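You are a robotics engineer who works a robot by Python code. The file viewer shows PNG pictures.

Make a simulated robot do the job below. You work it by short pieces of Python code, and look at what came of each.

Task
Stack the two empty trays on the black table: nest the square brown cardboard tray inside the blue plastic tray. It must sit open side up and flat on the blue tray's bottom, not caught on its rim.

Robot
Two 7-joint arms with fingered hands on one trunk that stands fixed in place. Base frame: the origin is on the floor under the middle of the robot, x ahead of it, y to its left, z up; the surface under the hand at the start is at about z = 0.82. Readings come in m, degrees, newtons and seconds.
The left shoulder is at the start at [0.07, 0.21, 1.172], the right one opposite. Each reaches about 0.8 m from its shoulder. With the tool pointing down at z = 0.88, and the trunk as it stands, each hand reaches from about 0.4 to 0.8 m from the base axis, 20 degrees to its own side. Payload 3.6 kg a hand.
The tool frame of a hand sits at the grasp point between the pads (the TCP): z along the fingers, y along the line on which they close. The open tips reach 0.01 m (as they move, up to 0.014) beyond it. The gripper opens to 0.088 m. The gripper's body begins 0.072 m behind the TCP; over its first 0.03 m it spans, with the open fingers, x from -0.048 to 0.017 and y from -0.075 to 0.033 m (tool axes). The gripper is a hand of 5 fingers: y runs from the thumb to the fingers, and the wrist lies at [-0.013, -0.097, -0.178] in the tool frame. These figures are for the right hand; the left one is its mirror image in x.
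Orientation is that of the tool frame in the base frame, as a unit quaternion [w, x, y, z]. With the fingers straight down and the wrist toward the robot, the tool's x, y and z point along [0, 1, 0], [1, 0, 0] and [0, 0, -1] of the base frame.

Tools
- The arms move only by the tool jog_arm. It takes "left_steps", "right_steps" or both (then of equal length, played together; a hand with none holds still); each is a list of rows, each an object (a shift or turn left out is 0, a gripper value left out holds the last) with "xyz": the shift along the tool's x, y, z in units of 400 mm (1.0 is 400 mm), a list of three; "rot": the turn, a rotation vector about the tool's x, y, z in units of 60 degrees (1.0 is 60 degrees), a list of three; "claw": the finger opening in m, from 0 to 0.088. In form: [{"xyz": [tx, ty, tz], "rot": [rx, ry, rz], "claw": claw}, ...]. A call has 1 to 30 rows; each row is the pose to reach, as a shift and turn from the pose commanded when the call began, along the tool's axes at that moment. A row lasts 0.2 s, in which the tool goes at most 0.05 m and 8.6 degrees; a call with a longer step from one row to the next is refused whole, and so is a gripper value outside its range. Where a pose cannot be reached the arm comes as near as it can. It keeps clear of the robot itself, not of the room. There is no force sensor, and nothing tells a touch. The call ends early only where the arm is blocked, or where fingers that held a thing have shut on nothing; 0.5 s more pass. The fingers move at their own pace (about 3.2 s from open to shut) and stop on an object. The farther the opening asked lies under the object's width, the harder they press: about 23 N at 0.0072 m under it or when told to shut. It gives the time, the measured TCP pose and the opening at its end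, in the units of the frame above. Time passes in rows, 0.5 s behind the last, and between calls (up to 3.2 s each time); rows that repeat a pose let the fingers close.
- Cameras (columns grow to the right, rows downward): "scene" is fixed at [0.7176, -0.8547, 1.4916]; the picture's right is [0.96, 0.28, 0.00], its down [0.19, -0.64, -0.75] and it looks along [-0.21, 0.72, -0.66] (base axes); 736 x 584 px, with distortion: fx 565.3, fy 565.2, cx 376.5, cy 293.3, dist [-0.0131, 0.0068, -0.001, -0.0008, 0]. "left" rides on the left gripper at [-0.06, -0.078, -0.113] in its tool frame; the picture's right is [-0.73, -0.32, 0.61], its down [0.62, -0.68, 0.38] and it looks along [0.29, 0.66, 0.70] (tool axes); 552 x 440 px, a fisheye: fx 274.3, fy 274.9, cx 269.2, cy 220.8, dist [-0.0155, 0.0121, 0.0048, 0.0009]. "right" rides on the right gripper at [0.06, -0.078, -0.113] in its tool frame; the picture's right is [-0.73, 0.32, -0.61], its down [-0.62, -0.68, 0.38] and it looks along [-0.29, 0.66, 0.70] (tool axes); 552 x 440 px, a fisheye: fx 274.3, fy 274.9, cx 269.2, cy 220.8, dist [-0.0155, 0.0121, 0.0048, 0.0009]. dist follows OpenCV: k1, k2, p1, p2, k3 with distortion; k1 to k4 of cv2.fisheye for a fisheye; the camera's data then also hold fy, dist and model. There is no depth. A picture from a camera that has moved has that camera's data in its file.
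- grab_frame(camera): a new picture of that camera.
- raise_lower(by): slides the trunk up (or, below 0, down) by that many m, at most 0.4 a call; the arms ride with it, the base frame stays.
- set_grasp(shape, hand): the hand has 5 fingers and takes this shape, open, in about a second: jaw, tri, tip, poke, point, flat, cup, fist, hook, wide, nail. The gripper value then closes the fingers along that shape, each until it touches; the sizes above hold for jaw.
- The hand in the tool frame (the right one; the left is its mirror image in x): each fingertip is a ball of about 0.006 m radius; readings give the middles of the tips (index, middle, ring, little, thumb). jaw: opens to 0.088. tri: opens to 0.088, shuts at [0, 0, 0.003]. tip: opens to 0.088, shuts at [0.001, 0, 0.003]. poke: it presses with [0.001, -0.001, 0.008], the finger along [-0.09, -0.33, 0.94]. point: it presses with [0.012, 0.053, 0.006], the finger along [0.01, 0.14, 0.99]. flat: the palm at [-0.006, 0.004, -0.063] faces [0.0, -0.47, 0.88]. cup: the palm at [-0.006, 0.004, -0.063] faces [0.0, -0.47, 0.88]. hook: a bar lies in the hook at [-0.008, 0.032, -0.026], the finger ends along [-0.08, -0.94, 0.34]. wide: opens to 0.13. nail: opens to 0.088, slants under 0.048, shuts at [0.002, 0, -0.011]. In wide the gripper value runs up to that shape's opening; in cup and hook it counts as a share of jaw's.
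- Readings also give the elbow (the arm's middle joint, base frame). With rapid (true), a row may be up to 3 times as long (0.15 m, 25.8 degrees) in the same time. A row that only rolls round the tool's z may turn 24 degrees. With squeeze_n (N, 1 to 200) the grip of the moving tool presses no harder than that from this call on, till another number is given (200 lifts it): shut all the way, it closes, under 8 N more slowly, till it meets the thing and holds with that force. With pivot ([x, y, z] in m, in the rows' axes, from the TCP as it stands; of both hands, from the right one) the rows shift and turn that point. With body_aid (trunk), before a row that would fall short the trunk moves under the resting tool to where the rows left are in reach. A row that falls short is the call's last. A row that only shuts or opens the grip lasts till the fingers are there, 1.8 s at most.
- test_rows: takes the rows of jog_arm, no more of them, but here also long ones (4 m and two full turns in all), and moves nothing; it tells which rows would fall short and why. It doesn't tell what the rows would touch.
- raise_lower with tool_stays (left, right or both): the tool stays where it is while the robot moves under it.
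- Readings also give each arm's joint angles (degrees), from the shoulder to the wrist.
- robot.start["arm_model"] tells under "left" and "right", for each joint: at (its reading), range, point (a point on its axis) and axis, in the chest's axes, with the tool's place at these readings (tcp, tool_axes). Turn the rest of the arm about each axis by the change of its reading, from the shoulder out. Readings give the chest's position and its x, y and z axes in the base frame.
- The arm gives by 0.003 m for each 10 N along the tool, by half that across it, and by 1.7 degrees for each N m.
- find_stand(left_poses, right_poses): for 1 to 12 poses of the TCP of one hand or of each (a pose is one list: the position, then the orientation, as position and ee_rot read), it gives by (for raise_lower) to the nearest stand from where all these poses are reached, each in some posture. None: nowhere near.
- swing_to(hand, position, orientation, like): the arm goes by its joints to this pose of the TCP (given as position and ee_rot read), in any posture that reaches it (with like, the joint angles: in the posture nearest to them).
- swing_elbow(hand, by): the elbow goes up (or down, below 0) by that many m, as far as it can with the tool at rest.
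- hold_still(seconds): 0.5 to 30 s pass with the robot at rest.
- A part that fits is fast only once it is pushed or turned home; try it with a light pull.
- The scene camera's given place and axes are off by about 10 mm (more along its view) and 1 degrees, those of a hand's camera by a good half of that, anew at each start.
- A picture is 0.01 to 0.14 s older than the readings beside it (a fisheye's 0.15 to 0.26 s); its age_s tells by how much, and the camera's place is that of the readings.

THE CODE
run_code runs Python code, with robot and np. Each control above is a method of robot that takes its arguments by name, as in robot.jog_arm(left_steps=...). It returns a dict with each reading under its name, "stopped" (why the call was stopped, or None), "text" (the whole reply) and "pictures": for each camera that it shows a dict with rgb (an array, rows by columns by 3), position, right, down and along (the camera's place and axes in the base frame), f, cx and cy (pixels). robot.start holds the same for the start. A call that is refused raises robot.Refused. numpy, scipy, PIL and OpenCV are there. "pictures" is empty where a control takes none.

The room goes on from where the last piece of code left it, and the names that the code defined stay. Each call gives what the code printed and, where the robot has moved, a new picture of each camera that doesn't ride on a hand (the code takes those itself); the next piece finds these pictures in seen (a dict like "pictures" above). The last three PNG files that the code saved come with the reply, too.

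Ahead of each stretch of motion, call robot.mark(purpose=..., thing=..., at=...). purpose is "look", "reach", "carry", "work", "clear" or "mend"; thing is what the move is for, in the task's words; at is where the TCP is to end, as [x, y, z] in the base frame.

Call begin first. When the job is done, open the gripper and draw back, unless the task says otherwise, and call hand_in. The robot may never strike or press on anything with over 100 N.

Request:
begin()

```text
The code runs in /workdir/runs/start0.
time: 0.0
left_position: [0.5712, 0.0982, 1.1291]
left_ee_rot: [-0.001, 0.707, 0.707, -0.001]
left_opening: 0.0875
left_shape: jaw
left_fingertips: [[-0.0055, 0.0492, 0.0022], [0.0088, 0.0495, 0.0034], [0.0225, 0.0506, -0.0002], [0.0368, 0.0472, -0.0163], [0.0001, -0.0503, 0.0]]
left_joint angles: [110.0, 34.6, -91.7, 98.5, 74.3, -81.0, 65.4]
left_elbow: [0.3231, 0.3601, 1.2649]
right_position: [0.4988, -0.276, 1.1122]
right_ee_rot: [-0.001, 0.707, 0.707, -0.001]
right_opening: 0.0877
right_shape: jaw
right_fingertips: [[0.0059, 0.0487, 0.0022], [-0.0095, 0.0503, 0.0032], [-0.023, 0.0492, -0.0002], [-0.0361, 0.0475, -0.0159], [-0.0011, -0.0498, 0.0013]]
right_joint angles: [-19.3, 126.8, 25.9, 118.3, 92.2, -49.7, 53.1]
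right_elbow: [0.161, -0.4478, 1.3456]
trunk travel left (down, up): [-0.708, 0.232]
chest position: [0.0029, -0.0021, 1.1717]
chest axes: [[1.0, -0.0002, -0.0027], [0.0002, 1.0, 0.0006], [0.0027, -0.0006, 1.0]]
at 0 s; pictures: scene
```

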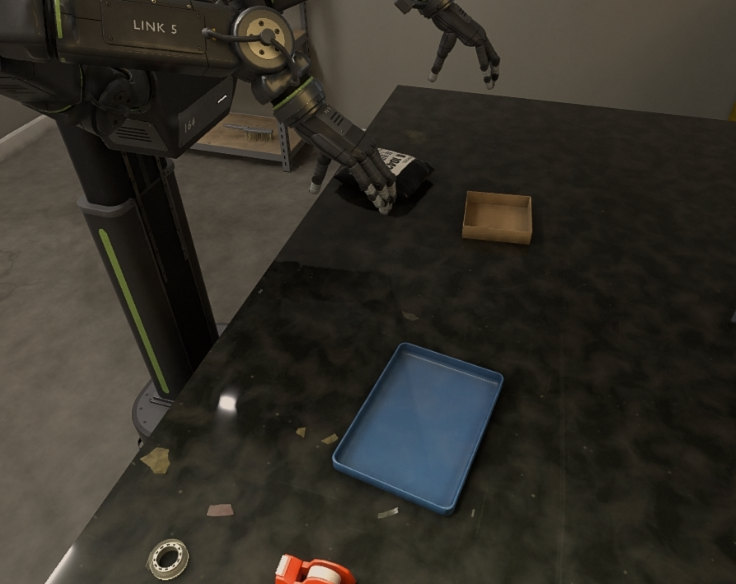

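```python
from PIL import Image
import cv2, json
print(robot.start.keys())
for k,v in robot.start.items():
    if k not in ('pictures','text'): print(k, v)
P={}
for c in ['scene','left','right']:
    r=robot.grab_frame(camera=c)
    p=r['pictures'][c]
    P[c]=p
    print(c,{k:v for k,v in p.items() if k!='rgb'})
    im=Image.fromarray(p['rgb'])
    im=im.resize((im.width*2,im.height*2),Image.LANCZOS)
    im.save(f'{c}0.png')
```

```text
dict_keys(['stopped', 'text', 'time', 'left_position', 'left_ee_rot', 'left_opening', 'left_shape', 'left_fingertips', 'left_joint angles', 'left_elbow', 'right_position', 'right_ee_rot', 'right_opening', 'right_shape', 'right_fingertips', 'right_joint angles', 'right_elbow', 'trunk travel left (down, up)', 'chest position', 'chest axes', 'pictures', 'arm_model'])
stopped None
time 0.0
left_position [0.5712, 0.0982, 1.1291]
left_ee_rot [-0.001, 0.707, 0.707, -0.001]
left_opening 0.0875
left_shape jaw
left_fingertips [[-0.0055, 0.0492, 0.0022], [0.0088, 0.0495, 0.0034], [0.0225, 0.0506, -0.0002], [0.0368, 0.0472, -0.0163], [0.0001, -0.0503, 0.0]]
left_joint angles [110.0, 34.6, -91.7, 98.5, 74.3, -81.0, 65.4]
left_elbow [0.3231, 0.3601, 1.2649]
right_position [0.4988, -0.276, 1.1122]
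right_ee_rot [-0.001, 0.707, 0.707, -0.001]
right_opening 0.0877
right_shape jaw
right_fingertips [[0.0059, 0.0487, 0.0022], [-0.0095, 0.0503, 0.0032], [-0.023, 0.0492, -0.0002], [-0.0361, 0.0475, -0.0159], [-0.0011, -0.0498, 0.0013]]
right_joint angles [-19.3, 126.8, 25.9, 118.3, 92.2, -49.7, 53.1]
right_elbow [0.161, -0.4478, 1.3456]
trunk travel left (down, up) [-0.708, 0.232]
chest position [0.0029, -0.0021, 1.1717]
chest axes [[1.0, -0.0002, -0.0027], [0.0002, 1.0, 0.0006], [0.0027, -0.0006, 1.0]]
arm_model {'left': {'at': [110.04, 34.55, -91.74, 98.48, 74.28, -80.96, 65.45], 'range': [[-66.0, 170.0], [-23.0, 147.0], [-147.0, 147.0], [2.0, 144.0], [-164.0, 164.0], [-81.0, 81.0], [-172.0, 172.0]], 'point': [[0.0668, 0.143, 0.0002], [0.0668, 0.211, 0.0002], [0.1379, 0.2632, 0.0263], [0.3197, 0.361, 0.0922], [0.3837, 0.2902, 0.1127], [0.4674, 0.1124, 0.1372], [0.5007, 0.1124, 0.0934]], 'axis': [[0.0, -1.0, 0.0006], [-0.3452, 0.0005, 0.9385], [-0.773, -0.5673, -0.284], [0.3289, 0.0245, -0.944], [-0.4226, 0.8978, -0.1239], [-0.7238, -0.4166, -0.5501], [-0.6051, 0.0001, 0.7961]], 'slides': [False, False, False, False, False, False, False], 'tcp': [0.565, 0.0997, -0.0402], 'tool_axes': [[-0.0009, 1.0, -0.0008], [1.0, 0.0009, 0.0041], [0.0041, -0.0008, -1.0]]}, 'right': {'at': [-19.32, 126.82, 25.93, 118.27, 92.17, -49.73, 53.08], 'range': [[-66.0, 170.0], [-23.0, 147.0], [-147.0, 147.0], [2.0, 144.0], [-164.0, 164.0], [-81.0, 81.0], [-172.0, 172.0]], 'point': [[0.0668, -0.1417, 0.0004], [0.0668, -0.2096, 0.0005], [0.0849, -0.2833, 0.0526], [0.1552, -0.4474, 0.1753], [0.2441, -0.4075, 0.1682], [0.3938, -0.2868, 0.1212], [0.4271, -0.2868, 0.0774]], 'axis': [[0.0, -1.0, 0.0006], [-0.9446, 0.0002, 0.3283], [0.1968, -0.8001, 0.5666], [-0.1766, 0.5395, 0.8232], [0.7562, 0.6098,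 -0.2374], [0.6363, -0.6006, 0.4842], [0.6053, -0.0004, -0.796]], 'slides': [False, False, False, False, False, False, False], 'tcp': [0.4915, -0.2743, -0.0562], 'tool_axes': [[0.0001, 1.0, -0.0005], [1.0, -0.0001, 0.0043], [0.0043, -0.0005, -1.0]]}}
scene {'position': array([ 0.7176, -0.8547,  1.4916]), 'right': array([0.9602, 0.2793, 0.    ]), 'down': array([ 0.1854, -0.6374, -0.7479]), 'along': array([-0.2089,  0.7181, -0.6638]), 'f': 565.3, 'cx': 376.5, 'cy': 293.3, 'fy': 565.2, 'dist': array([-0.0131,  0.0068, -0.001 , -0.0008,  0.    ]), 'model': 'radial', 'age_s': 0.123}
left {'position': array([0.4948, 0.0388, 1.2427]), 'right': array([-0.3217, -0.7269, -0.6067]), 'down': array([-0.6829,  0.622 , -0.3831]), 'along': array([ 0.6558,  0.2911, -0.6965]), 'f': 274.3, 'cx': 269.2, 'cy': 220.8, 'fy': 274.9, 'dist': array([-0.0155,  0.0121,  0.0048,  0.0009]), 'model': 'fisheye', 'age_s': 0.179}
right {'position': array([ 0.42  , -0.2164,  1.2261]), 'right': array([ 0.3236, -0.7249,  0.6081]), 'down': array([-0.682 , -0.6242, -0.3811]), 'along': array([ 0.6558, -0.2913, -0.6965]), 'f': 274.3, 'cx': 269.2, 'cy': 220.8, 'fy': 274.9, 'dist': array([-0.0155,  0.0121,  0.0048,  0.0009]), 'model': 'fisheye', 'age_s': 0.251}
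at 0 s; pictures: scene0.png, left0.png, right0.png
```

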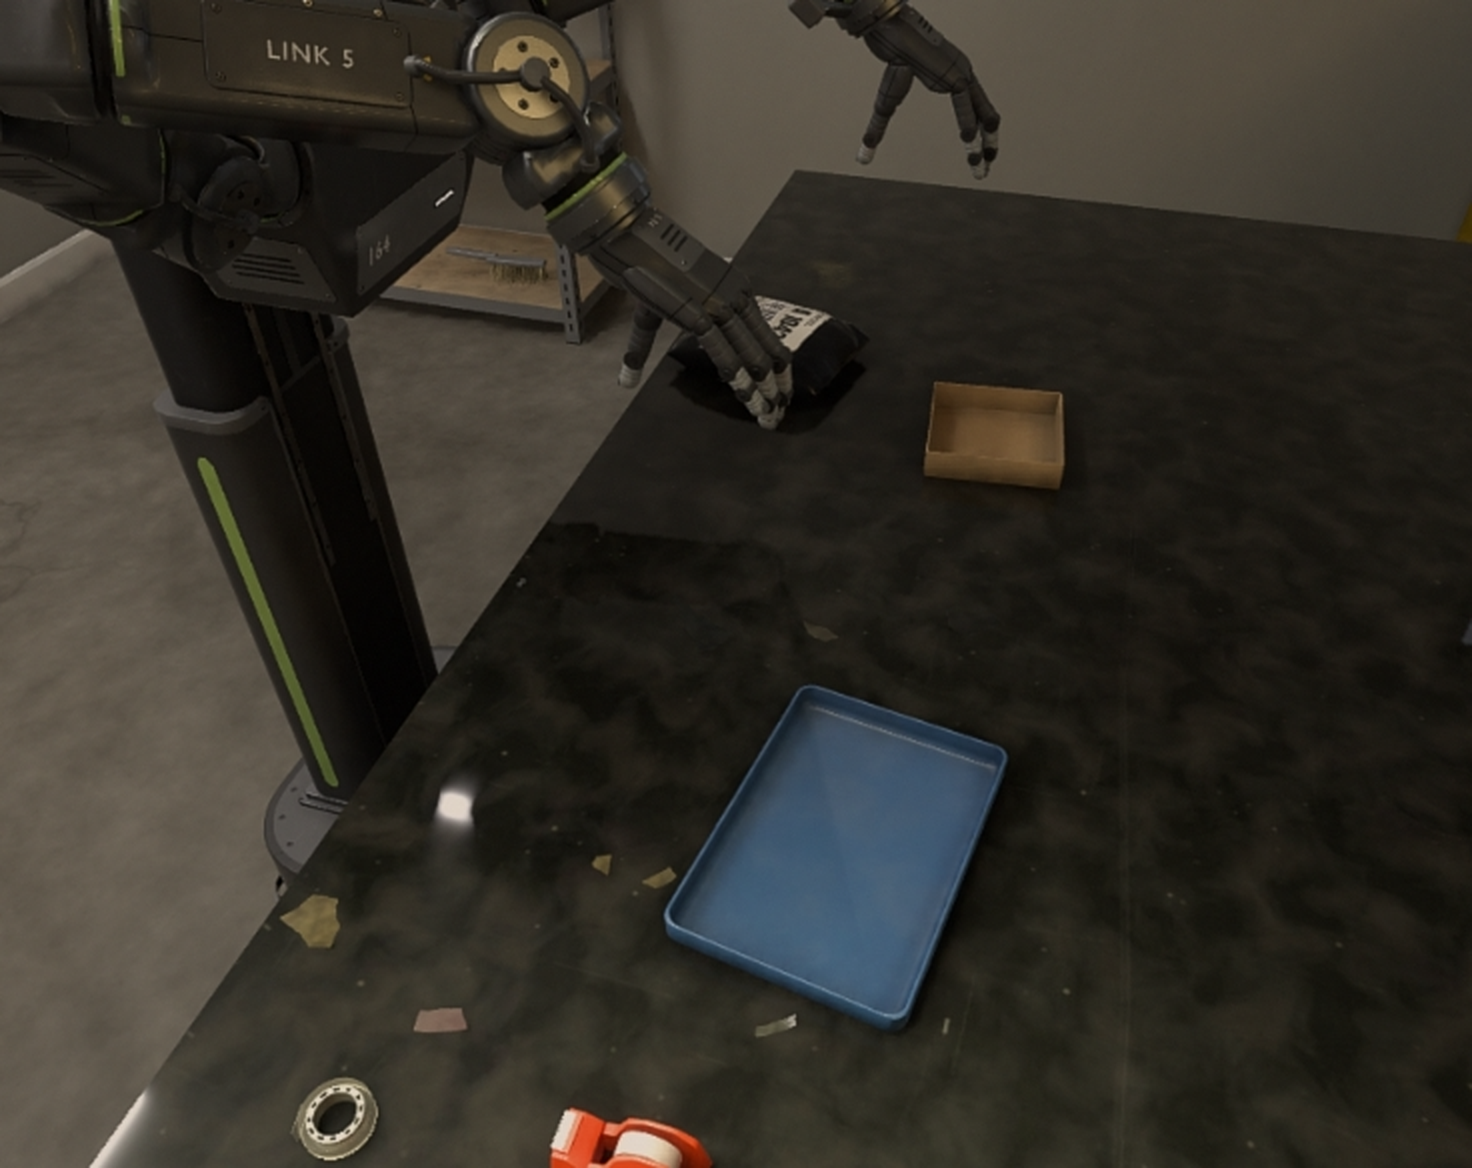

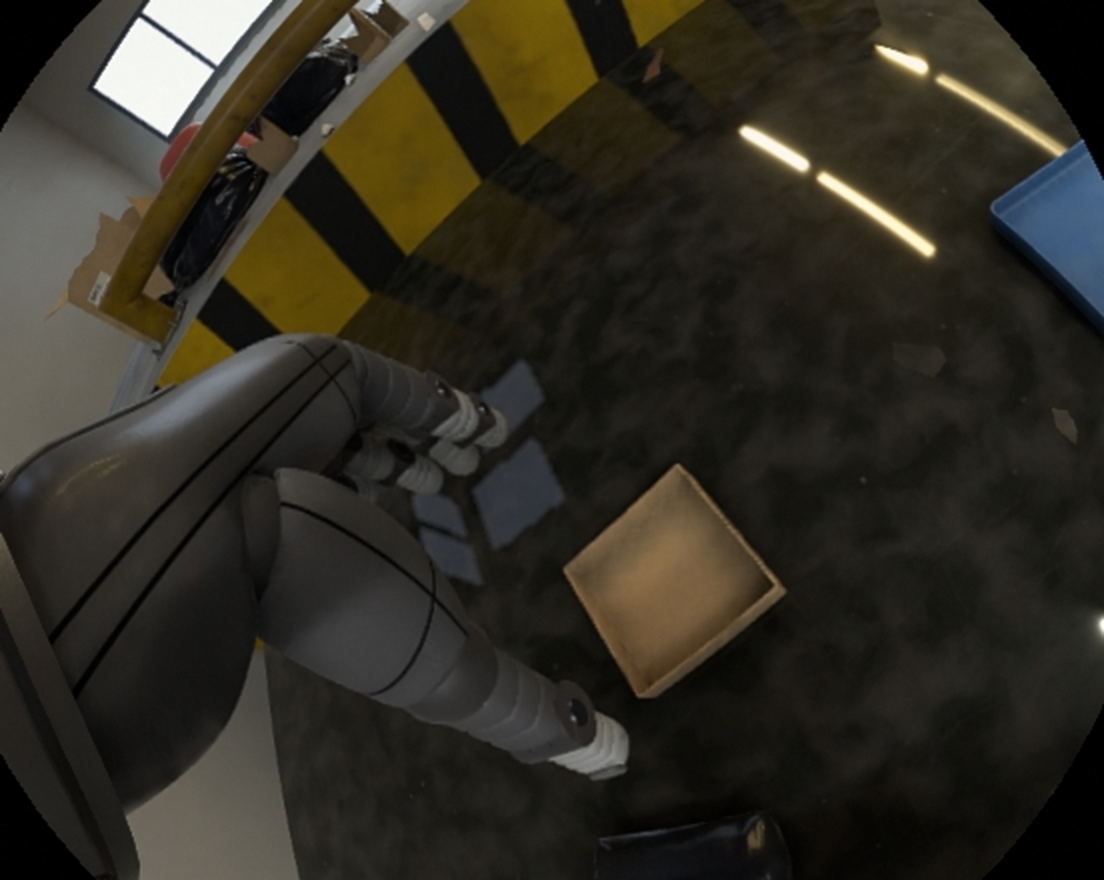

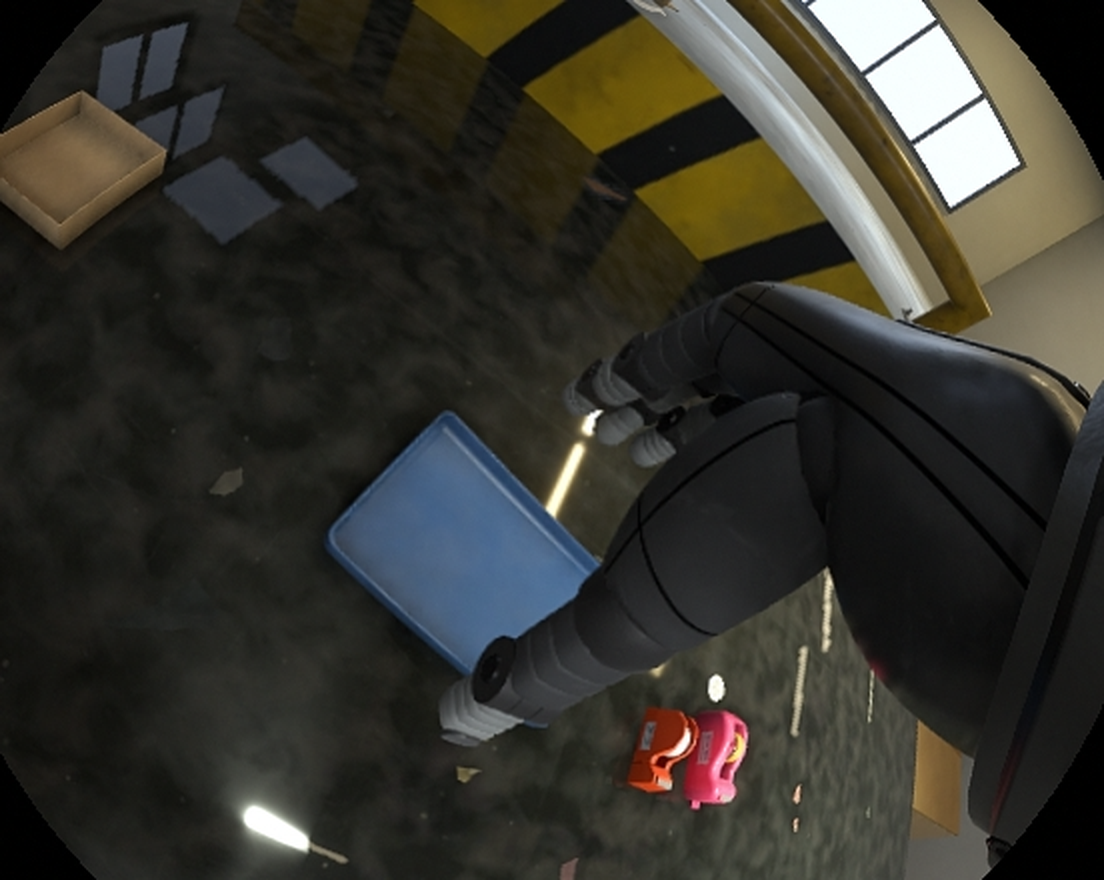

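```python
from PIL import ImageDraw
def crop(p,x0,y0,x1,y1,s,name,pts=None,grid=10,gain=1.0):
    a=np.clip(p['rgb'].astype(float)*gain,0,255).astype(np.uint8)
    im=Image.fromarray(a).crop((x0,y0,x1,y1)).resize(((x1-x0)*s,(y1-y0)*s),Image.BICUBIC)
    d=ImageDraw.Draw(im)
    # pixel centre coordinates: pixel i centre -> (i-x0+0.5)*s
    for x in range((x0//grid+1)*grid,x1,grid):
        X=(x-x0+0.5)*s; d.line([(X,0),(X,8)],fill=(0,255,0)); d.text((X+2,8),str(x),fill=(0,255,0))
        for y in range((y0//grid+1)*grid,y1,grid):
            Y=(y-y0+0.5)*s; d.point([(X,Y),(X+1,Y),(X,Y+1),(X-1,Y),(X,Y-1)],fill=(0,255,0))
    for y in range((y0//grid+1)*grid,y1,grid):
        Y=(y-y0+0.5)*s; d.line([(0,Y),(8,Y)],fill=(0,255,0)); d.text((10,Y-5),str(y),fill=(0,255,0))
    if pts is not None:
        for q in pts:
            X=(q[0]-x0+0.5)*s;Y=(q[1]-y0+0.5)*s
            d.ellipse([X-3,Y-3,X+3,Y+3],outline=(255,0,0))
    im.save(name)
crop(P['scene'],450,180,545,255,11,'a.png',gain=1.4)
crop(P['left'],272,222,402,358,8,'b.png',gain=1.2)
crop(P['right'],0,36,100,136,10,'c.png',gain=1.3)
```

```text
at 0 s; pictures: a.png, b.png, c.png
```

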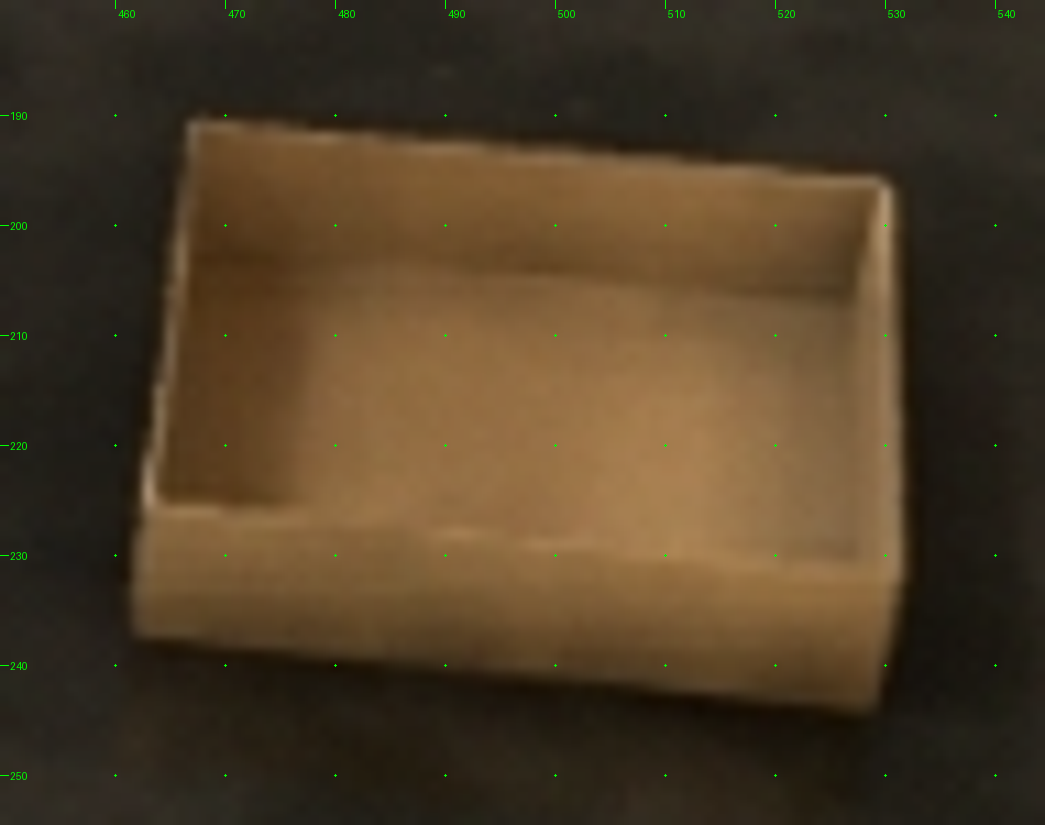

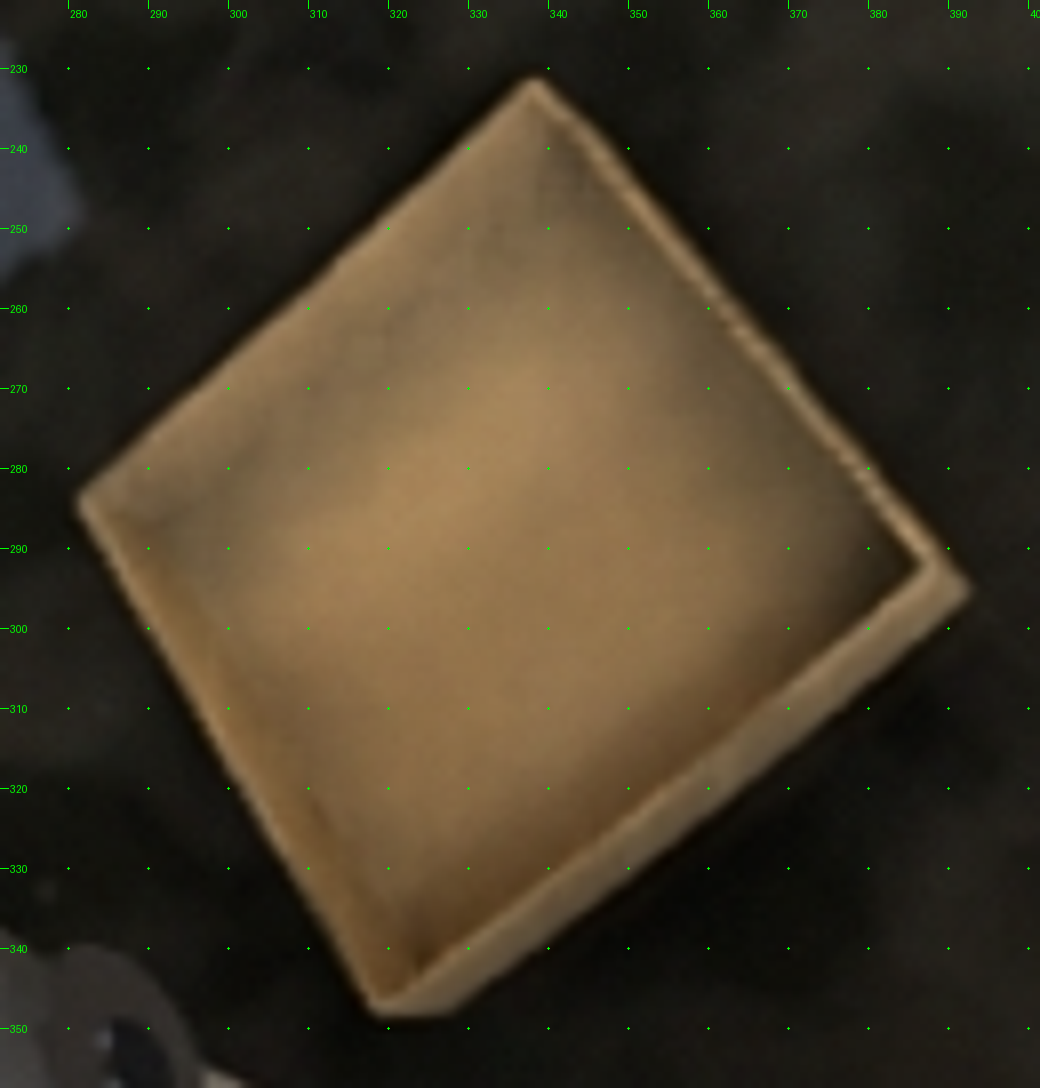

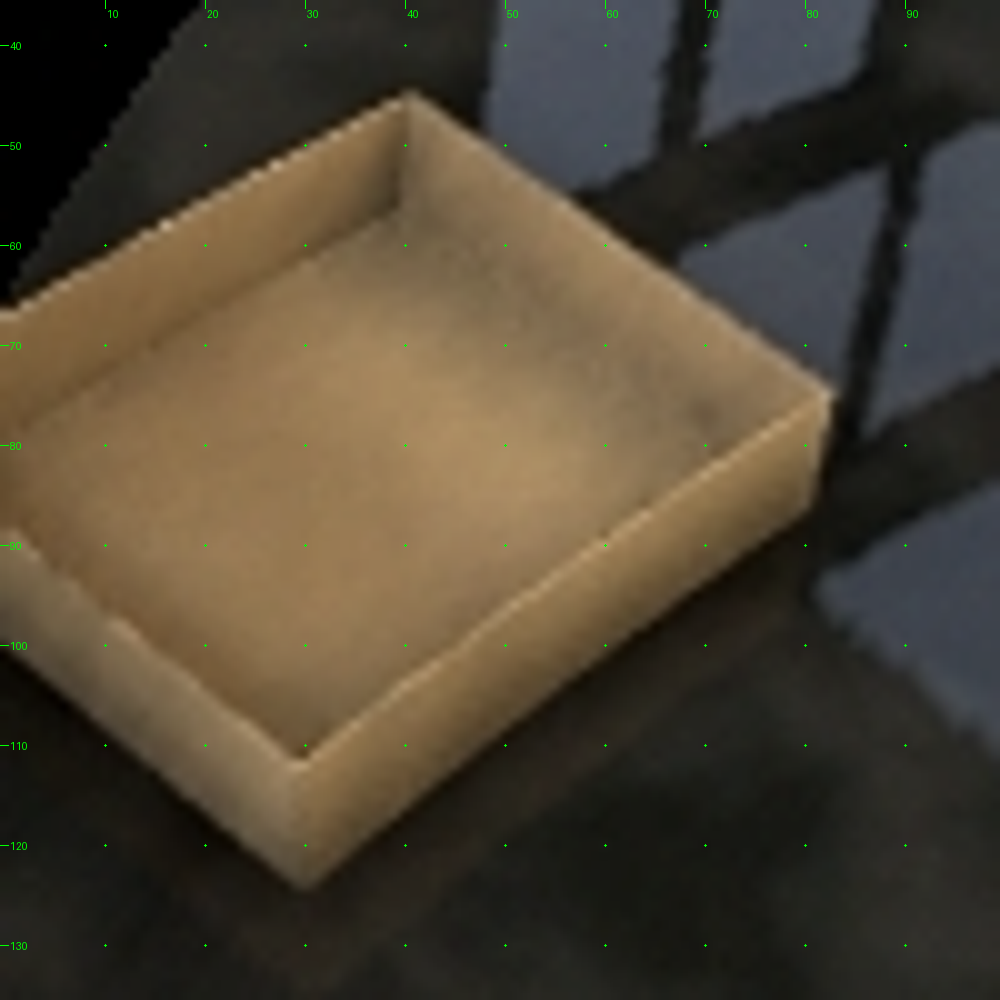

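```python
crop(P['scene'],320,330,515,525,6,'a.png',gain=1.4)
crop(P['left'],470,55,552,180,8,'b.png',gain=1.2)
crop(P['right'],150,195,320,375,6,'c.png',gain=1.3)
```

```text
at 0 s; pictures: a.png, b.png, c.png
```

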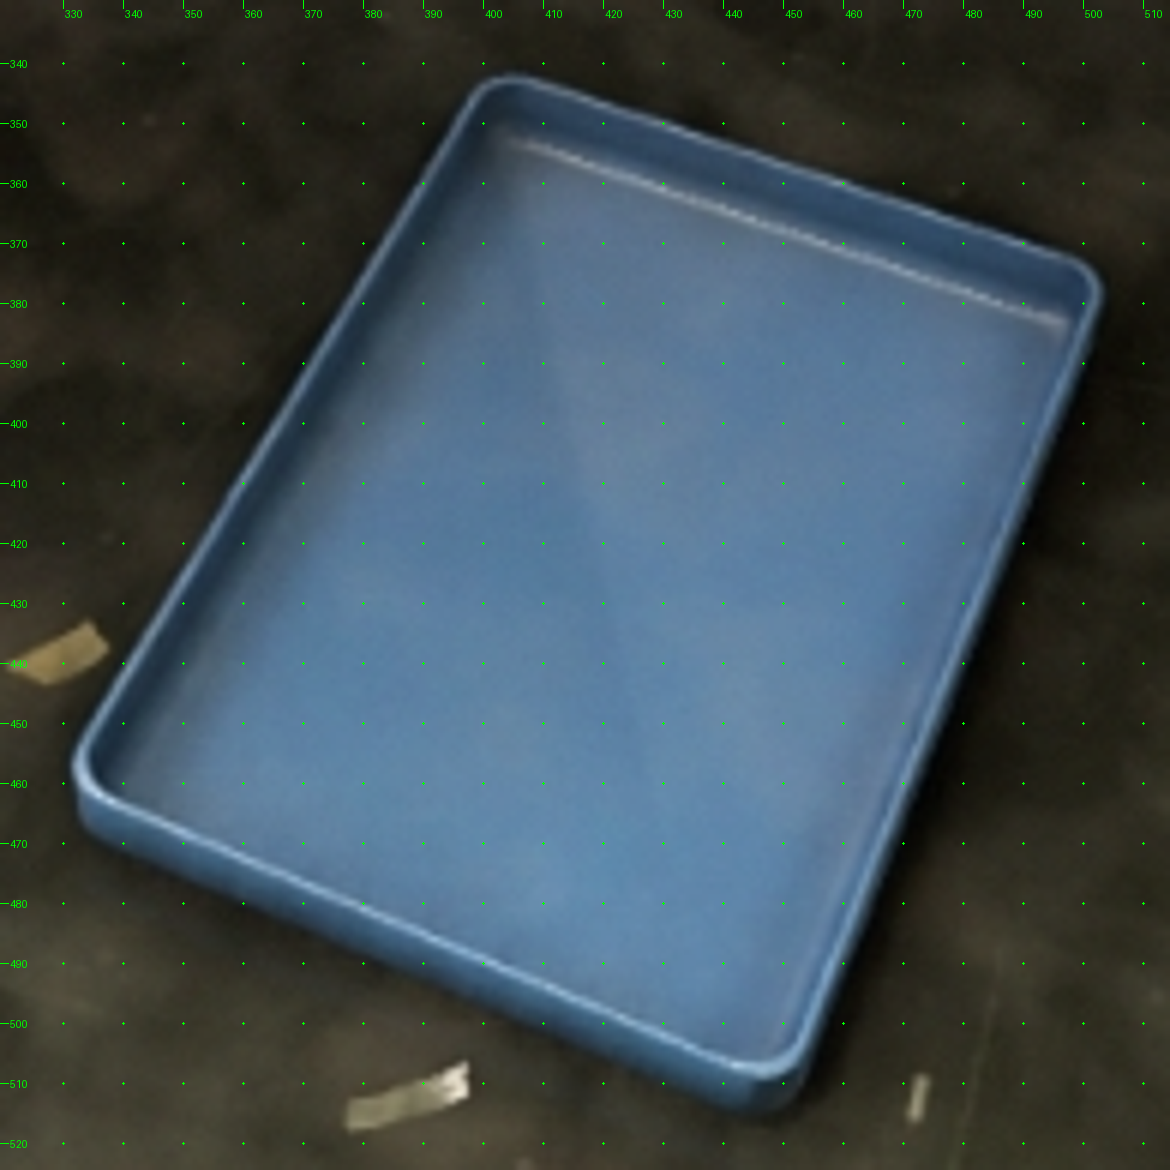

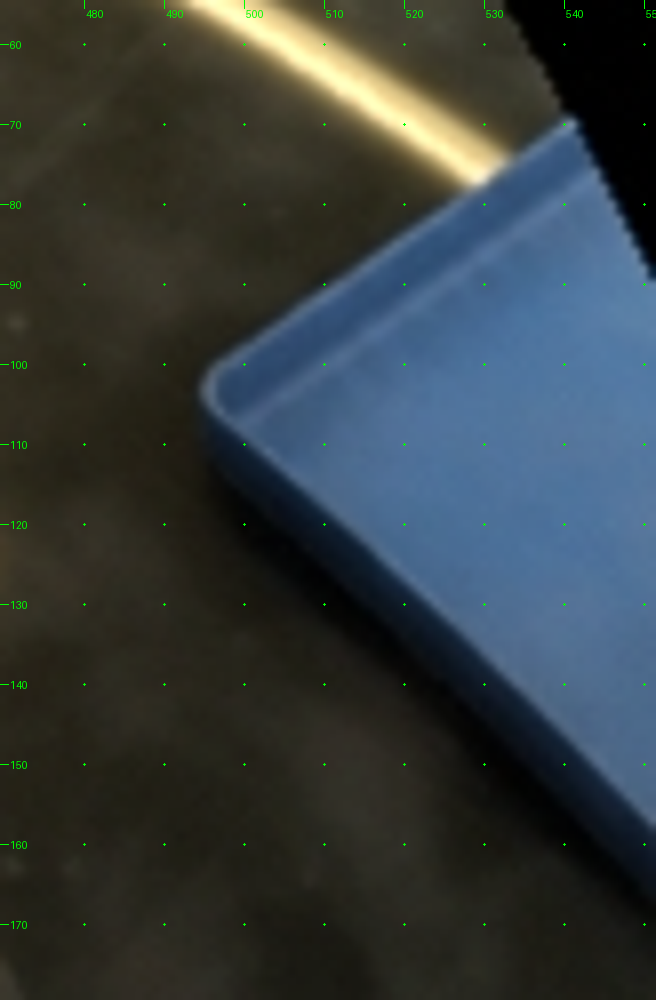

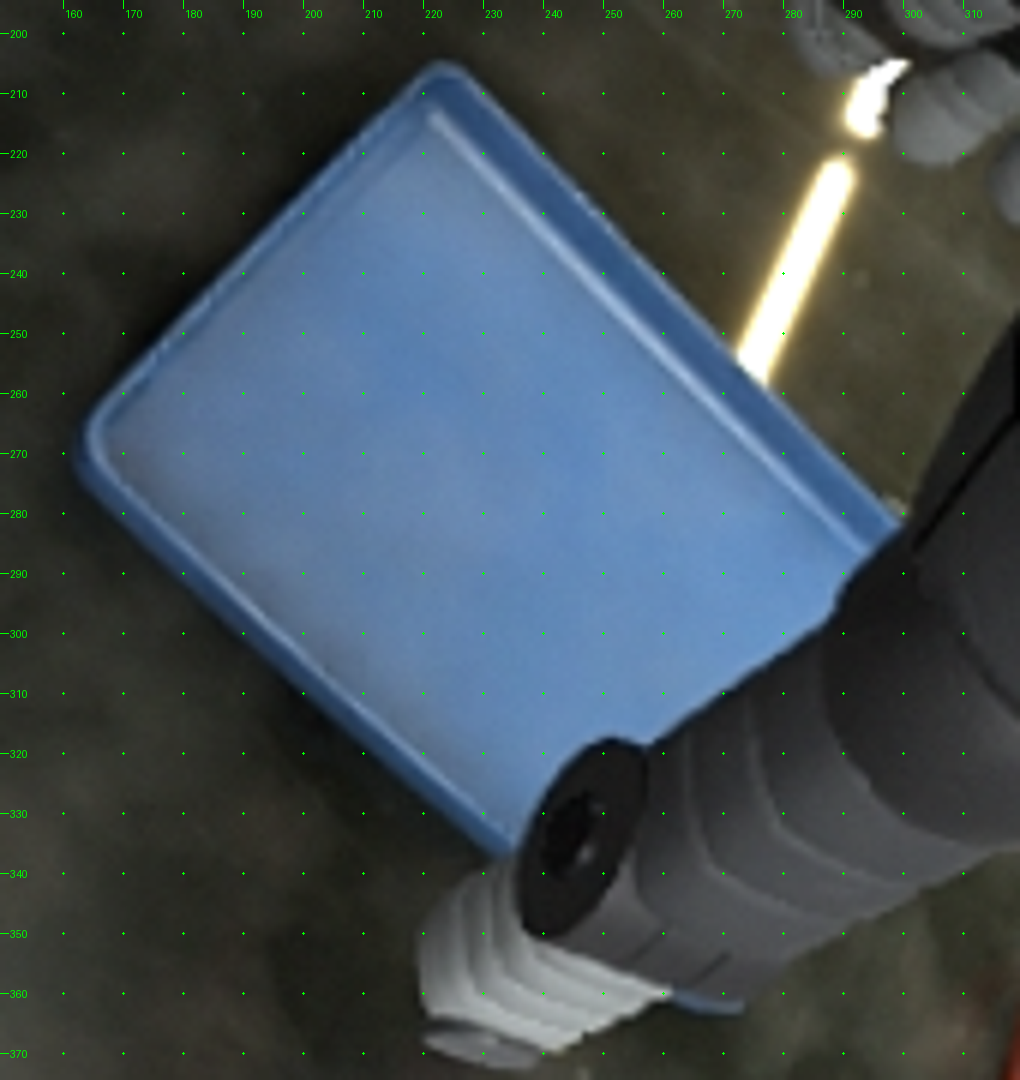

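```python
from scipy.spatial.transform import Rotation as Rot
from scipy.optimize import least_squares
def camR(p): 
    R=np.stack([p['right'],p['down'],p['along']],1); u,s,vt=np.linalg.svd(R); return u@vt
def proj(p,X,d=None):
    X=np.atleast_2d(X); R=camR(p); t=np.array(p['position'])
    if d is not None:
        t=t+R@d[:3]; R=R@Rot.from_rotvec(d[3:]).as_matrix()
    c=(X-t)@R
    k=p['dist']
    if p['model']=='fisheye':
        r=np.hypot(c[:,0],c[:,1]); th=np.arctan2(r,c[:,2])
        td=th*(1+k[0]*th**2+k[1]*th**4+k[2]*th**6+k[3]*th**8)
        x=c[:,0]/r*td;y=c[:,1]/r*td
    else:
        a=c[:,0]/c[:,2];b=c[:,1]/c[:,2];r2=a*a+b*b
        rad=1+k[0]*r2+k[1]*r2**2+k[4]*r2**3
        x=a*rad+2*k[2]*a*b+k[3]*(r2+2*a*a); y=b*rad+k[2]*(r2+2*b*b)+2*k[3]*a*b
    return np.stack([p['f']*x+p['cx'],p['fy']*y+p['cy']],1)
def ray(p,uv,d=None):
    K=np.array([[p['f'],0,p['cx']],[0,p['fy'],p['cy']],[0,0,1.]])
    uv=np.array(uv,float).reshape(-1,1,2)
    if p['model']=='fisheye': n=cv2.fisheye.undistortPoints(uv,K,np.array(p['dist'],float))
    else: n=cv2.undistortPoints(uv,K,np.array(p['dist'],float))
    n=n.reshape(-1,2); v=np.c_[n,np.ones(len(n))]; v/=np.linalg.norm(v,axis=1)[:,None]
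    R=camR(p); t=np.array(p['position'])
    if d is not None:
        t=t+R@d[:3]; R=R@Rot.from_rotvec(d[3:]).as_matrix()
    return t, v@R.T
def onz(p,uv,z,d=None):
    t,v=ray(p,uv,d); return t+v*((z-t[2])/v[:,2])[:,None]
sg={'A':(-1,1),'B':(1,1),'C':(1,-1),'D':(-1,-1)}
def corner(b,n,zt):
    cx,cy,yaw,w,l,h=b; s=sg[n[0]]
    c,sn=np.cos(yaw),np.sin(yaw)
    return np.array([cx+c*s[0]*w/2-sn*s[1]*l/2, cy+sn*s[0]*w/2+c*s[1]*l/2, zt+(0 if n.endswith('b') else h)])
obs={'scene':{'A':(466.6,190.3),'B':(530.6,195.6),'C':(531.8,231.8),'D':(462.4,225.8),'Db':(461.5,237.3),'Cb':(529.3,244.3)},
'left':{'B':(280.6,284.3),'C':(338.3,230.4),'D':(389.6,291.8),'Db':(393.2,295.5),'A':(318.2,348.6),'Ab':(327.5,348.3)},
'right':{'B':(40.5,44.3),'C':(83,74.7),'Cb':(80.5,86.3),'D':(29.5,112.5),'Db':(30,124.7)}}
lines={'scene':[('AB',(415,344.8)),('AB',(460,359.8)),('AB',(490,369.8)),('BC',(498.3,390)),('BC',(477.5,442)),('BC',(456.3,495)),('CD',(430,503)),('CD',(380,481)),('CD',(350,468)),('DA',(340.5,442)),('DA',(370.5,391.7)),('DA',(395,351.5))],
'left':[('BC',(510,90.2)),('BC',(535,73.3)),('AB',(510,117.7)),('AB',(540,147))],
'right':[('AB',(210,216.3)),('AB',(180,249)),('BC',(240,221)),('BC',(285,267)),('DA',(180,285)),('DA',(220,323.5))]}
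for c in obs:
    print(c,{n:onz(P[c],uv,0.82 if n.endswith('b') else 0.85)[0].round(4).tolist() for n,uv in obs[c].items()})
cams=['scene','left','right']
def res(x):
    zt=x[0]; b=x[1:7]; bl=x[7:13]; r=[]
    for i,c in enumerate(cams):
        d=x[13+6*i:19+6*i]
        for n,uv in obs[c].items(): r+=list((proj(P[c],corner(b,n,zt),d)[0]-uv)/0.5)
        for e,uv in lines[c]:
            t,v=ray(P[c],uv,d); a=corner(bl,e[0],zt)-t; bb=corner(bl,e[1],zt)-t
            n=np.cross(a,bb); n/=np.linalg.norm(n); r.append(v[0]@n*P[c]['f']/0.5)
        s=1 if c=='scene' else 0.55
        r+=list(d[:3]/(np.array([.007,.007,.012])*s))+list(d[3:]/(np.radians(.7)*s))
    r.append((zt-0.82)/0.01)
    return np.array(r)
x0=np.r_[0.82,0.63,0.15,0.2,0.13,0.13,0.03,0.64,-0.3,0,0.18,0.26,0.02,np.zeros(18)]
S=least_squares(res,x0); x=S.x
cov=np.linalg.inv(S.jac.T@S.jac); sd=np.sqrt(np.diag(cov))
np.set_printoptions(precision=4,suppress=True,linewidth=150)
print(x[:13]);print(sd[:13]);print(x[13:].reshape(3,6)); print(S.fun.round(1))
print(np.degrees(x[3]),np.degrees(x[9]))
```

```text
scene {'A': [0.6087, 0.2143, 0.85], 'B': [0.7431, 0.2314, 0.85], 'C': [0.7563, 0.0975, 0.85], 'D': [0.6226, 0.0798, 0.85], 'Db': [0.6233, 0.0829, 0.82], 'Cb': [0.7568, 0.0973, 0.82]}
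left {'B': [0.7275, 0.2354, 0.85], 'C': [0.7434, 0.0959, 0.85], 'D': [0.6043, 0.0805, 0.85], 'Db': [0.6042, 0.082, 0.82], 'A': [0.59, 0.2198, 0.85], 'Ab': [0.5896, 0.2181, 0.82]}
right {'B': [0.7309, 0.2378, 0.85], 'C': [0.7454, 0.1008, 0.85], 'Cb': [0.7445, 0.1004, 0.82], 'D': [0.6091, 0.0857, 0.85], 'Db': [0.6086, 0.0855, 0.82]}
[ 0.8274  0.6637  0.1534  0.1103  0.1349  0.135   0.03    0.6315 -0.3824 -0.1531  0.1684  0.2385  0.0204]
[0.0054 0.0044 0.0046 0.0051 0.0016 0.0017 0.0008 0.0039 0.0039 0.0055 0.002  0.0028 0.002 ]
[[-0.0039 -0.0049 -0.0125  0.0018 -0.0145  0.0027]
 [ 0.0001 -0.0011  0.0038 -0.0005  0.0046 -0.0018]
 [-0.0022  0.0008  0.0038  0.0022 -0.0027  0.0016]]
[ 0.6 -0.2 -0.5  0.1 -0.1  0.2  0.5 -0.8 -0.3  0.7 -0.2 -0.1 -0.2 -0.   0.1  0.2  0.2  0.2 -0.9  0.3  0.7  1.  -0.2 -0.2 -0.6 -0.7 -1.   0.2 -1.2
  0.2  0.5 -0.6 -0.2  1.1 -1.   0.   0.5 -1.1  0.8  0.1 -0.9  0.6 -0.6  0.3  0.5 -1.   0.  -0.3  0.6 -0.1  0.7 -0.3 -0.3 -0.2  0.6 -0.3  1.  -0.3
 -0.7  0.4 -0.3  0.6 -1.2  1.5  0.3 -1.   1.1 -1.8 -0.6  0.2  0.6  0.3 -0.4  0.2  0.7]
6.316880623074441 -8.773951905066012
at 0 s; pictures: none, as the robot has not moved
```

```python
X0=x.copy()
R0=np.array([[0,1,0],[1,0,0],[0,0,-1.]]).T
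def Rz(deg): return Rot.from_euler('z',deg,degrees=True).as_matrix()
def quat(R):
    q=Rot.from_matrix(R).as_quat(); return [float(q[3]),float(q[0]),float(q[1]),float(q[2])]
def fromq(q): return Rot.from_quat([q[1],q[2],q[3],q[0]]).as_matrix()
def pose(p,R): return [float(v) for v in p]+quat(R)
cmd={h:(np.array(robot.start[h+'_position']),fromq(robot.start[h+'_ee_rot'])) for h in ('left','right')}
def rows(h,poses):
    p0,Rc=cmd[h]; out=[]
    for p,R,cl in poses:
        r={'xyz':(Rc.T@(np.array(p)-p0)/0.4).tolist(),'rot':(np.degrees(Rot.from_matrix(Rc.T@R).as_rotvec())/60).tolist()}
        if cl is not None: r['claw']=float(cl)
        out.append(r)
    return out
g=np.array([0.6637,0.1534,0.845])+Rz(6.3)@np.array([-0.0665,0,0]); Rg=Rz(6.3)@R0
pl=np.array([0.6315,-0.3824,0.848])+Rz(-8.8)@np.array([-0.0665,0,0]); Rp=Rz(-8.8)@R0
print(g,pl)
up=np.array([0,0,0.07])
print(robot.find_stand(right_poses=[pose(g,Rg),pose(g+up,Rg),pose(pl+up,Rp),pose(pl,Rp)])['text'])
print(robot.find_stand(left_poses=[pose(g,Rg),pose(g+up,Rg),pose(pl+up,Rp),pose(pl,Rp)])['text'])
L=np.array([0.52,0.38,1.129])
rr=rows('right',[(g+up,Rg,0.04),(g,Rg,0.04),(g+up,Rg,None),(pl+up,Rp,None),(pl,Rp,None)])
print('alone:',robot.test_rows(right_steps=rr)['text'])
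print('both:',robot.test_rows(right_steps=rr,left_steps=rows('left',[(L,cmd['left'][1],None)]*5))['text'])
print('bag',onz(P['scene'],[(434,170),(405,200),(335,176),(385,148)],0.85,X0[13:19]))
```

```text
[0.5976 0.1461 0.845 ] [ 0.5658 -0.3722  0.848 ]
by: None
by: None
alone: right hand would fall short: row 1, 2, 3, 4 (row 1: joint 1, 2 at its end (1 is at the shoulder); short by 0.262 m and 3.0 degrees; another posture of the arm reaches the last pose; with body_aid the robot looks for a place from which the rows are in reach)
right fingertips at the last pose, as now bent (base frame): [[0.613, -0.374, 0.847], [0.612, -0.388, 0.846], [0.61, -0.401, 0.849], [0.606, -0.414, 0.865], [0.515, -0.363, 0.848]]
both: right hand would fall short: row 1, 2, 3, 4 (row 1: joint 1, 2 at its end (1 is at the shoulder); short by 0.262 m and 3.0 degrees; another posture of the arm reaches the last pose; with body_aid the robot looks for a place from which the rows are in reach)
left fingertips at the last pose, as now bent (base frame): [[0.567, 0.376, 1.127], [0.568, 0.39, 1.126], [0.568, 0.404, 1.129], [0.566, 0.417, 1.145], [0.468, 0.381, 1.128]]
right fingertips at the last pose, as now bent (base frame): [[0.613, -0.374, 0.847], [0.612, -0.388, 0.846], [0.61, -0.401, 0.849], [0.606, -0.414, 0.865], [0.515, -0.363, 0.848]]
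bag [[0.4993 0.2929 0.85  ]
 [0.4672 0.1501 0.85  ]
 [0.2877 0.2054 0.85  ]
 [0.3601 0.3667 0.85  ]]
at 0 s; pictures: scene
```

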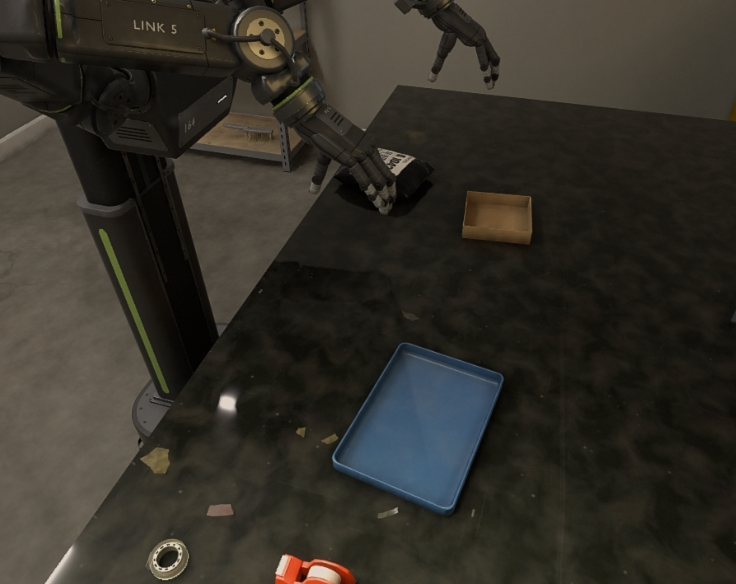

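```python
AM=robot.start['arm_model']
CP=np.array(robot.start['chest position']); CA=np.array(robot.start['chest axes']).T
def fk(h,q,dz=0,full=False):
    m=AM[h]; R=np.eye(3); t=np.zeros(3); pts=[]
    for i in range(7):
        a=np.array(m['axis'][i]); a/=np.linalg.norm(a); p=np.array(m['point'][i])
        pts.append(R@p+t)
        th=np.radians(q[i]-m['at'][i]); K=np.array([[0,-a[2],a[1]],[a[2],0,-a[0]],[-a[1],a[0],0]])
        Ri=np.eye(3)+np.sin(th)*K+(1-np.cos(th))*K@K
        t=R@(p-Ri@p)+t; R=R@Ri
    o=CP+[0,0,dz]
    pos=CA@(R@np.array(m['tcp'])+t)+o; Rt=CA@R@np.array(m['tool_axes']).T
    if full: return pos,Rt,np.array(pts)@CA.T+o
    return pos,Rt
for h in AM: print(fk(h,robot.start[h+'_joint angles'],full=True))
def ik(h,p,R,q0,dz=0,w=1e-5,mar=1):
    rg=np.array(AM[h]['range']); lo,hi=rg[:,0]+mar,rg[:,1]-mar
    q0=np.clip(q0,lo+1e-3,hi-1e-3)
    def f(q):
        pp,RR=fk(h,q,dz)
        return np.r_[pp-p,0.3*Rot.from_matrix(R.T@RR).as_rotvec(),w*(q-q0)]
    s=least_squares(f,q0,bounds=(lo,hi),max_nfev=80)
    return s.x,np.linalg.norm(s.fun[:6])
rng=np.random.default_rng(0)
def sols(h,p,R,dz=0,n=25):
    rg=np.array(AM[h]['range']); out=[]
    for i in range(n):
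        q,e=ik(h,p,R,rng.uniform(rg[:,0],rg[:,1]),dz,w=1e-6); out.append((e,q))
    out.sort(key=lambda a:(a[0]>1e-3,a[1][0] if a[0]<1e-3 else a[0])); return out
for nm,p,R in [('g',g,Rg),('pl',pl,Rp)]:
    print(nm)
    for e,q in sols('right',p,R)[:14]: print(round(e,4),q.round(0),fk('right',q,full=True)[2][3])
for nm,p,R in [('g',g,Rg),('g+',g+up,Rg),('pl',pl,Rp),('pl+',pl+up,Rp)]:
    print(nm,robot.find_stand(right_poses=[pose(p,R)])['text'],robot.find_stand(left_poses=[pose(p,R)])['text'])
```

```text
(array([0.5677, 0.0978, 1.1299]), array([[-0.0006,  1.    ,  0.0005],
       [ 1.    ,  0.0006, -0.    ],
       [-0.    ,  0.0005, -1.    ]]), array([[0.0697, 0.1409, 1.1718],
       [0.0697, 0.2089, 1.1718],
       [0.1409, 0.2611, 1.1977],
       [0.3229, 0.359 , 1.2631],
       [0.3869, 0.2882, 1.2834],
       [0.4707, 0.1104, 1.3076],
       [0.5039, 0.1105, 1.2637]]))
(array([ 0.494 , -0.2764,  1.1139]), array([[ 0.0004,  1.    ,  0.0012],
       [ 1.    , -0.0004,  0.0012],
       [ 0.0012,  0.0012, -1.    ]]), array([[ 0.0697, -0.1438,  1.1718],
       [ 0.0697, -0.2117,  1.1719],
       [ 0.0879, -0.2855,  1.2239],
       [ 0.1584, -0.4497,  1.3463],
       [ 0.2473, -0.4098,  1.3389],
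       [ 0.3969, -0.2891,  1.2915],
       [ 0.43  , -0.2891,  1.2476]]))
g
0.0 [ 49. -22. -42.  50.  -5. -70.  42.] [ 0.2927 -0.0802  1.005 ]
0.0 [ 57. -15. -62.  50.  13. -70.  53.] [ 0.3197 -0.1055  1.0267]
0.0 [  69.  -12.  -86.   50. -145.   65. -114.] [ 0.3444 -0.1191  1.0677]
0.0 [ 72. -12. -92.  50.  41. -63.  68.] [ 0.3489 -0.1194  1.0801]
0.0 [ 74. -12. -96.  50.  44. -61.  70.] [ 0.351  -0.1189  1.0876]
0.0 [  77.  -13. -102.   50. -131.   59. -107.] [ 0.3538 -0.1169  1.1   ]
0.0 [  78.  -13. -105.   50.   52.  -58.   74.] [ 0.3548 -0.1155  1.106 ]
0.0 [  81.  -14. -109.   50. -124.   56. -105.] [ 0.3558 -0.1128  1.115 ]
0.0 [  89.  -18. -128.   50. -106.   47.  -99.] [ 0.3535 -0.094   1.1507]
0.0 [  90.  -19. -131.   50.   76.  -46.   81.] [ 0.3526 -0.0911  1.1544]
0.0 [  91.  -20. -133.   50. -101.   44.  -98.] [ 0.3513 -0.0876  1.1584]
0.0 [  92.  -21. -136.   50.   82.  -43.   82.] [ 0.3497 -0.0836  1.1627]
0.1305 [  74.  -22.  146.    3. -145.  -40.    8.] [ 0.3416 -0.1119  1.0671]
0.1305 [  74.  -22.  146.    3.   35.   40. -171.] [ 0.3416 -0.1119  1.0671]
pl
0.0 [-65. 133.  21.  93.  46. -22.  93.] [ 0.276  -0.4308  1.2381]
0.0 [-65. 133.  21.  93.  46. -22.  93.] [ 0.276  -0.4308  1.2381]
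0.0 [-65. 133.  21.  93.  46. -22.  93.] [ 0.276  -0.4307  1.2381]
0.0 [-62. 141.  10.  93.  33. -16. 115.] [ 0.2958 -0.4014  1.2603]
0.0 [-61. 146.   4.  93.  19. -13. 134.] [ 0.3073 -0.3814  1.2701]
0.0 [  41.   61.  -50.   93. -136.   57. -138.] [ 0.1941 -0.4683  1.0553]
0.0 [ 47.  63. -59.  93.  46. -54.  45.] [ 0.1981 -0.4732  1.0717]
0.0 [  77.   65. -100.   93.   50.  -43.   58.] [ 0.2186 -0.4786  1.1335]
0.0 [ 86. -22. 111.  93. 136.  57.  96.] [ 0.3626 -0.1219  1.1401]
0.0 [  88.   64. -114.   93.   51.  -40.   62.] [ 0.2276 -0.4757  1.1547]
0.0 [ 91. -20. 118.  93. -46. -53. -89.] [ 0.3671 -0.132   1.1634]
0.0 [  95.   62. -124.   93.   51.  -37.   66.] [ 0.2342 -0.4721  1.169 ]
0.0 [ 104.   59. -137.   93. -129.   32. -107.] [ 0.2466 -0.463   1.1929]
0.0 [106.  -8. 141.  93. 129.  38.  73.] [ 0.3706 -0.1876  1.233 ]
g by: 0.0 by: 0.0
g+ by: None by: 0.0
pl by: 0.0 by: None
pl+ by: 0.0 by: None
at 0 s; pictures: scene
```

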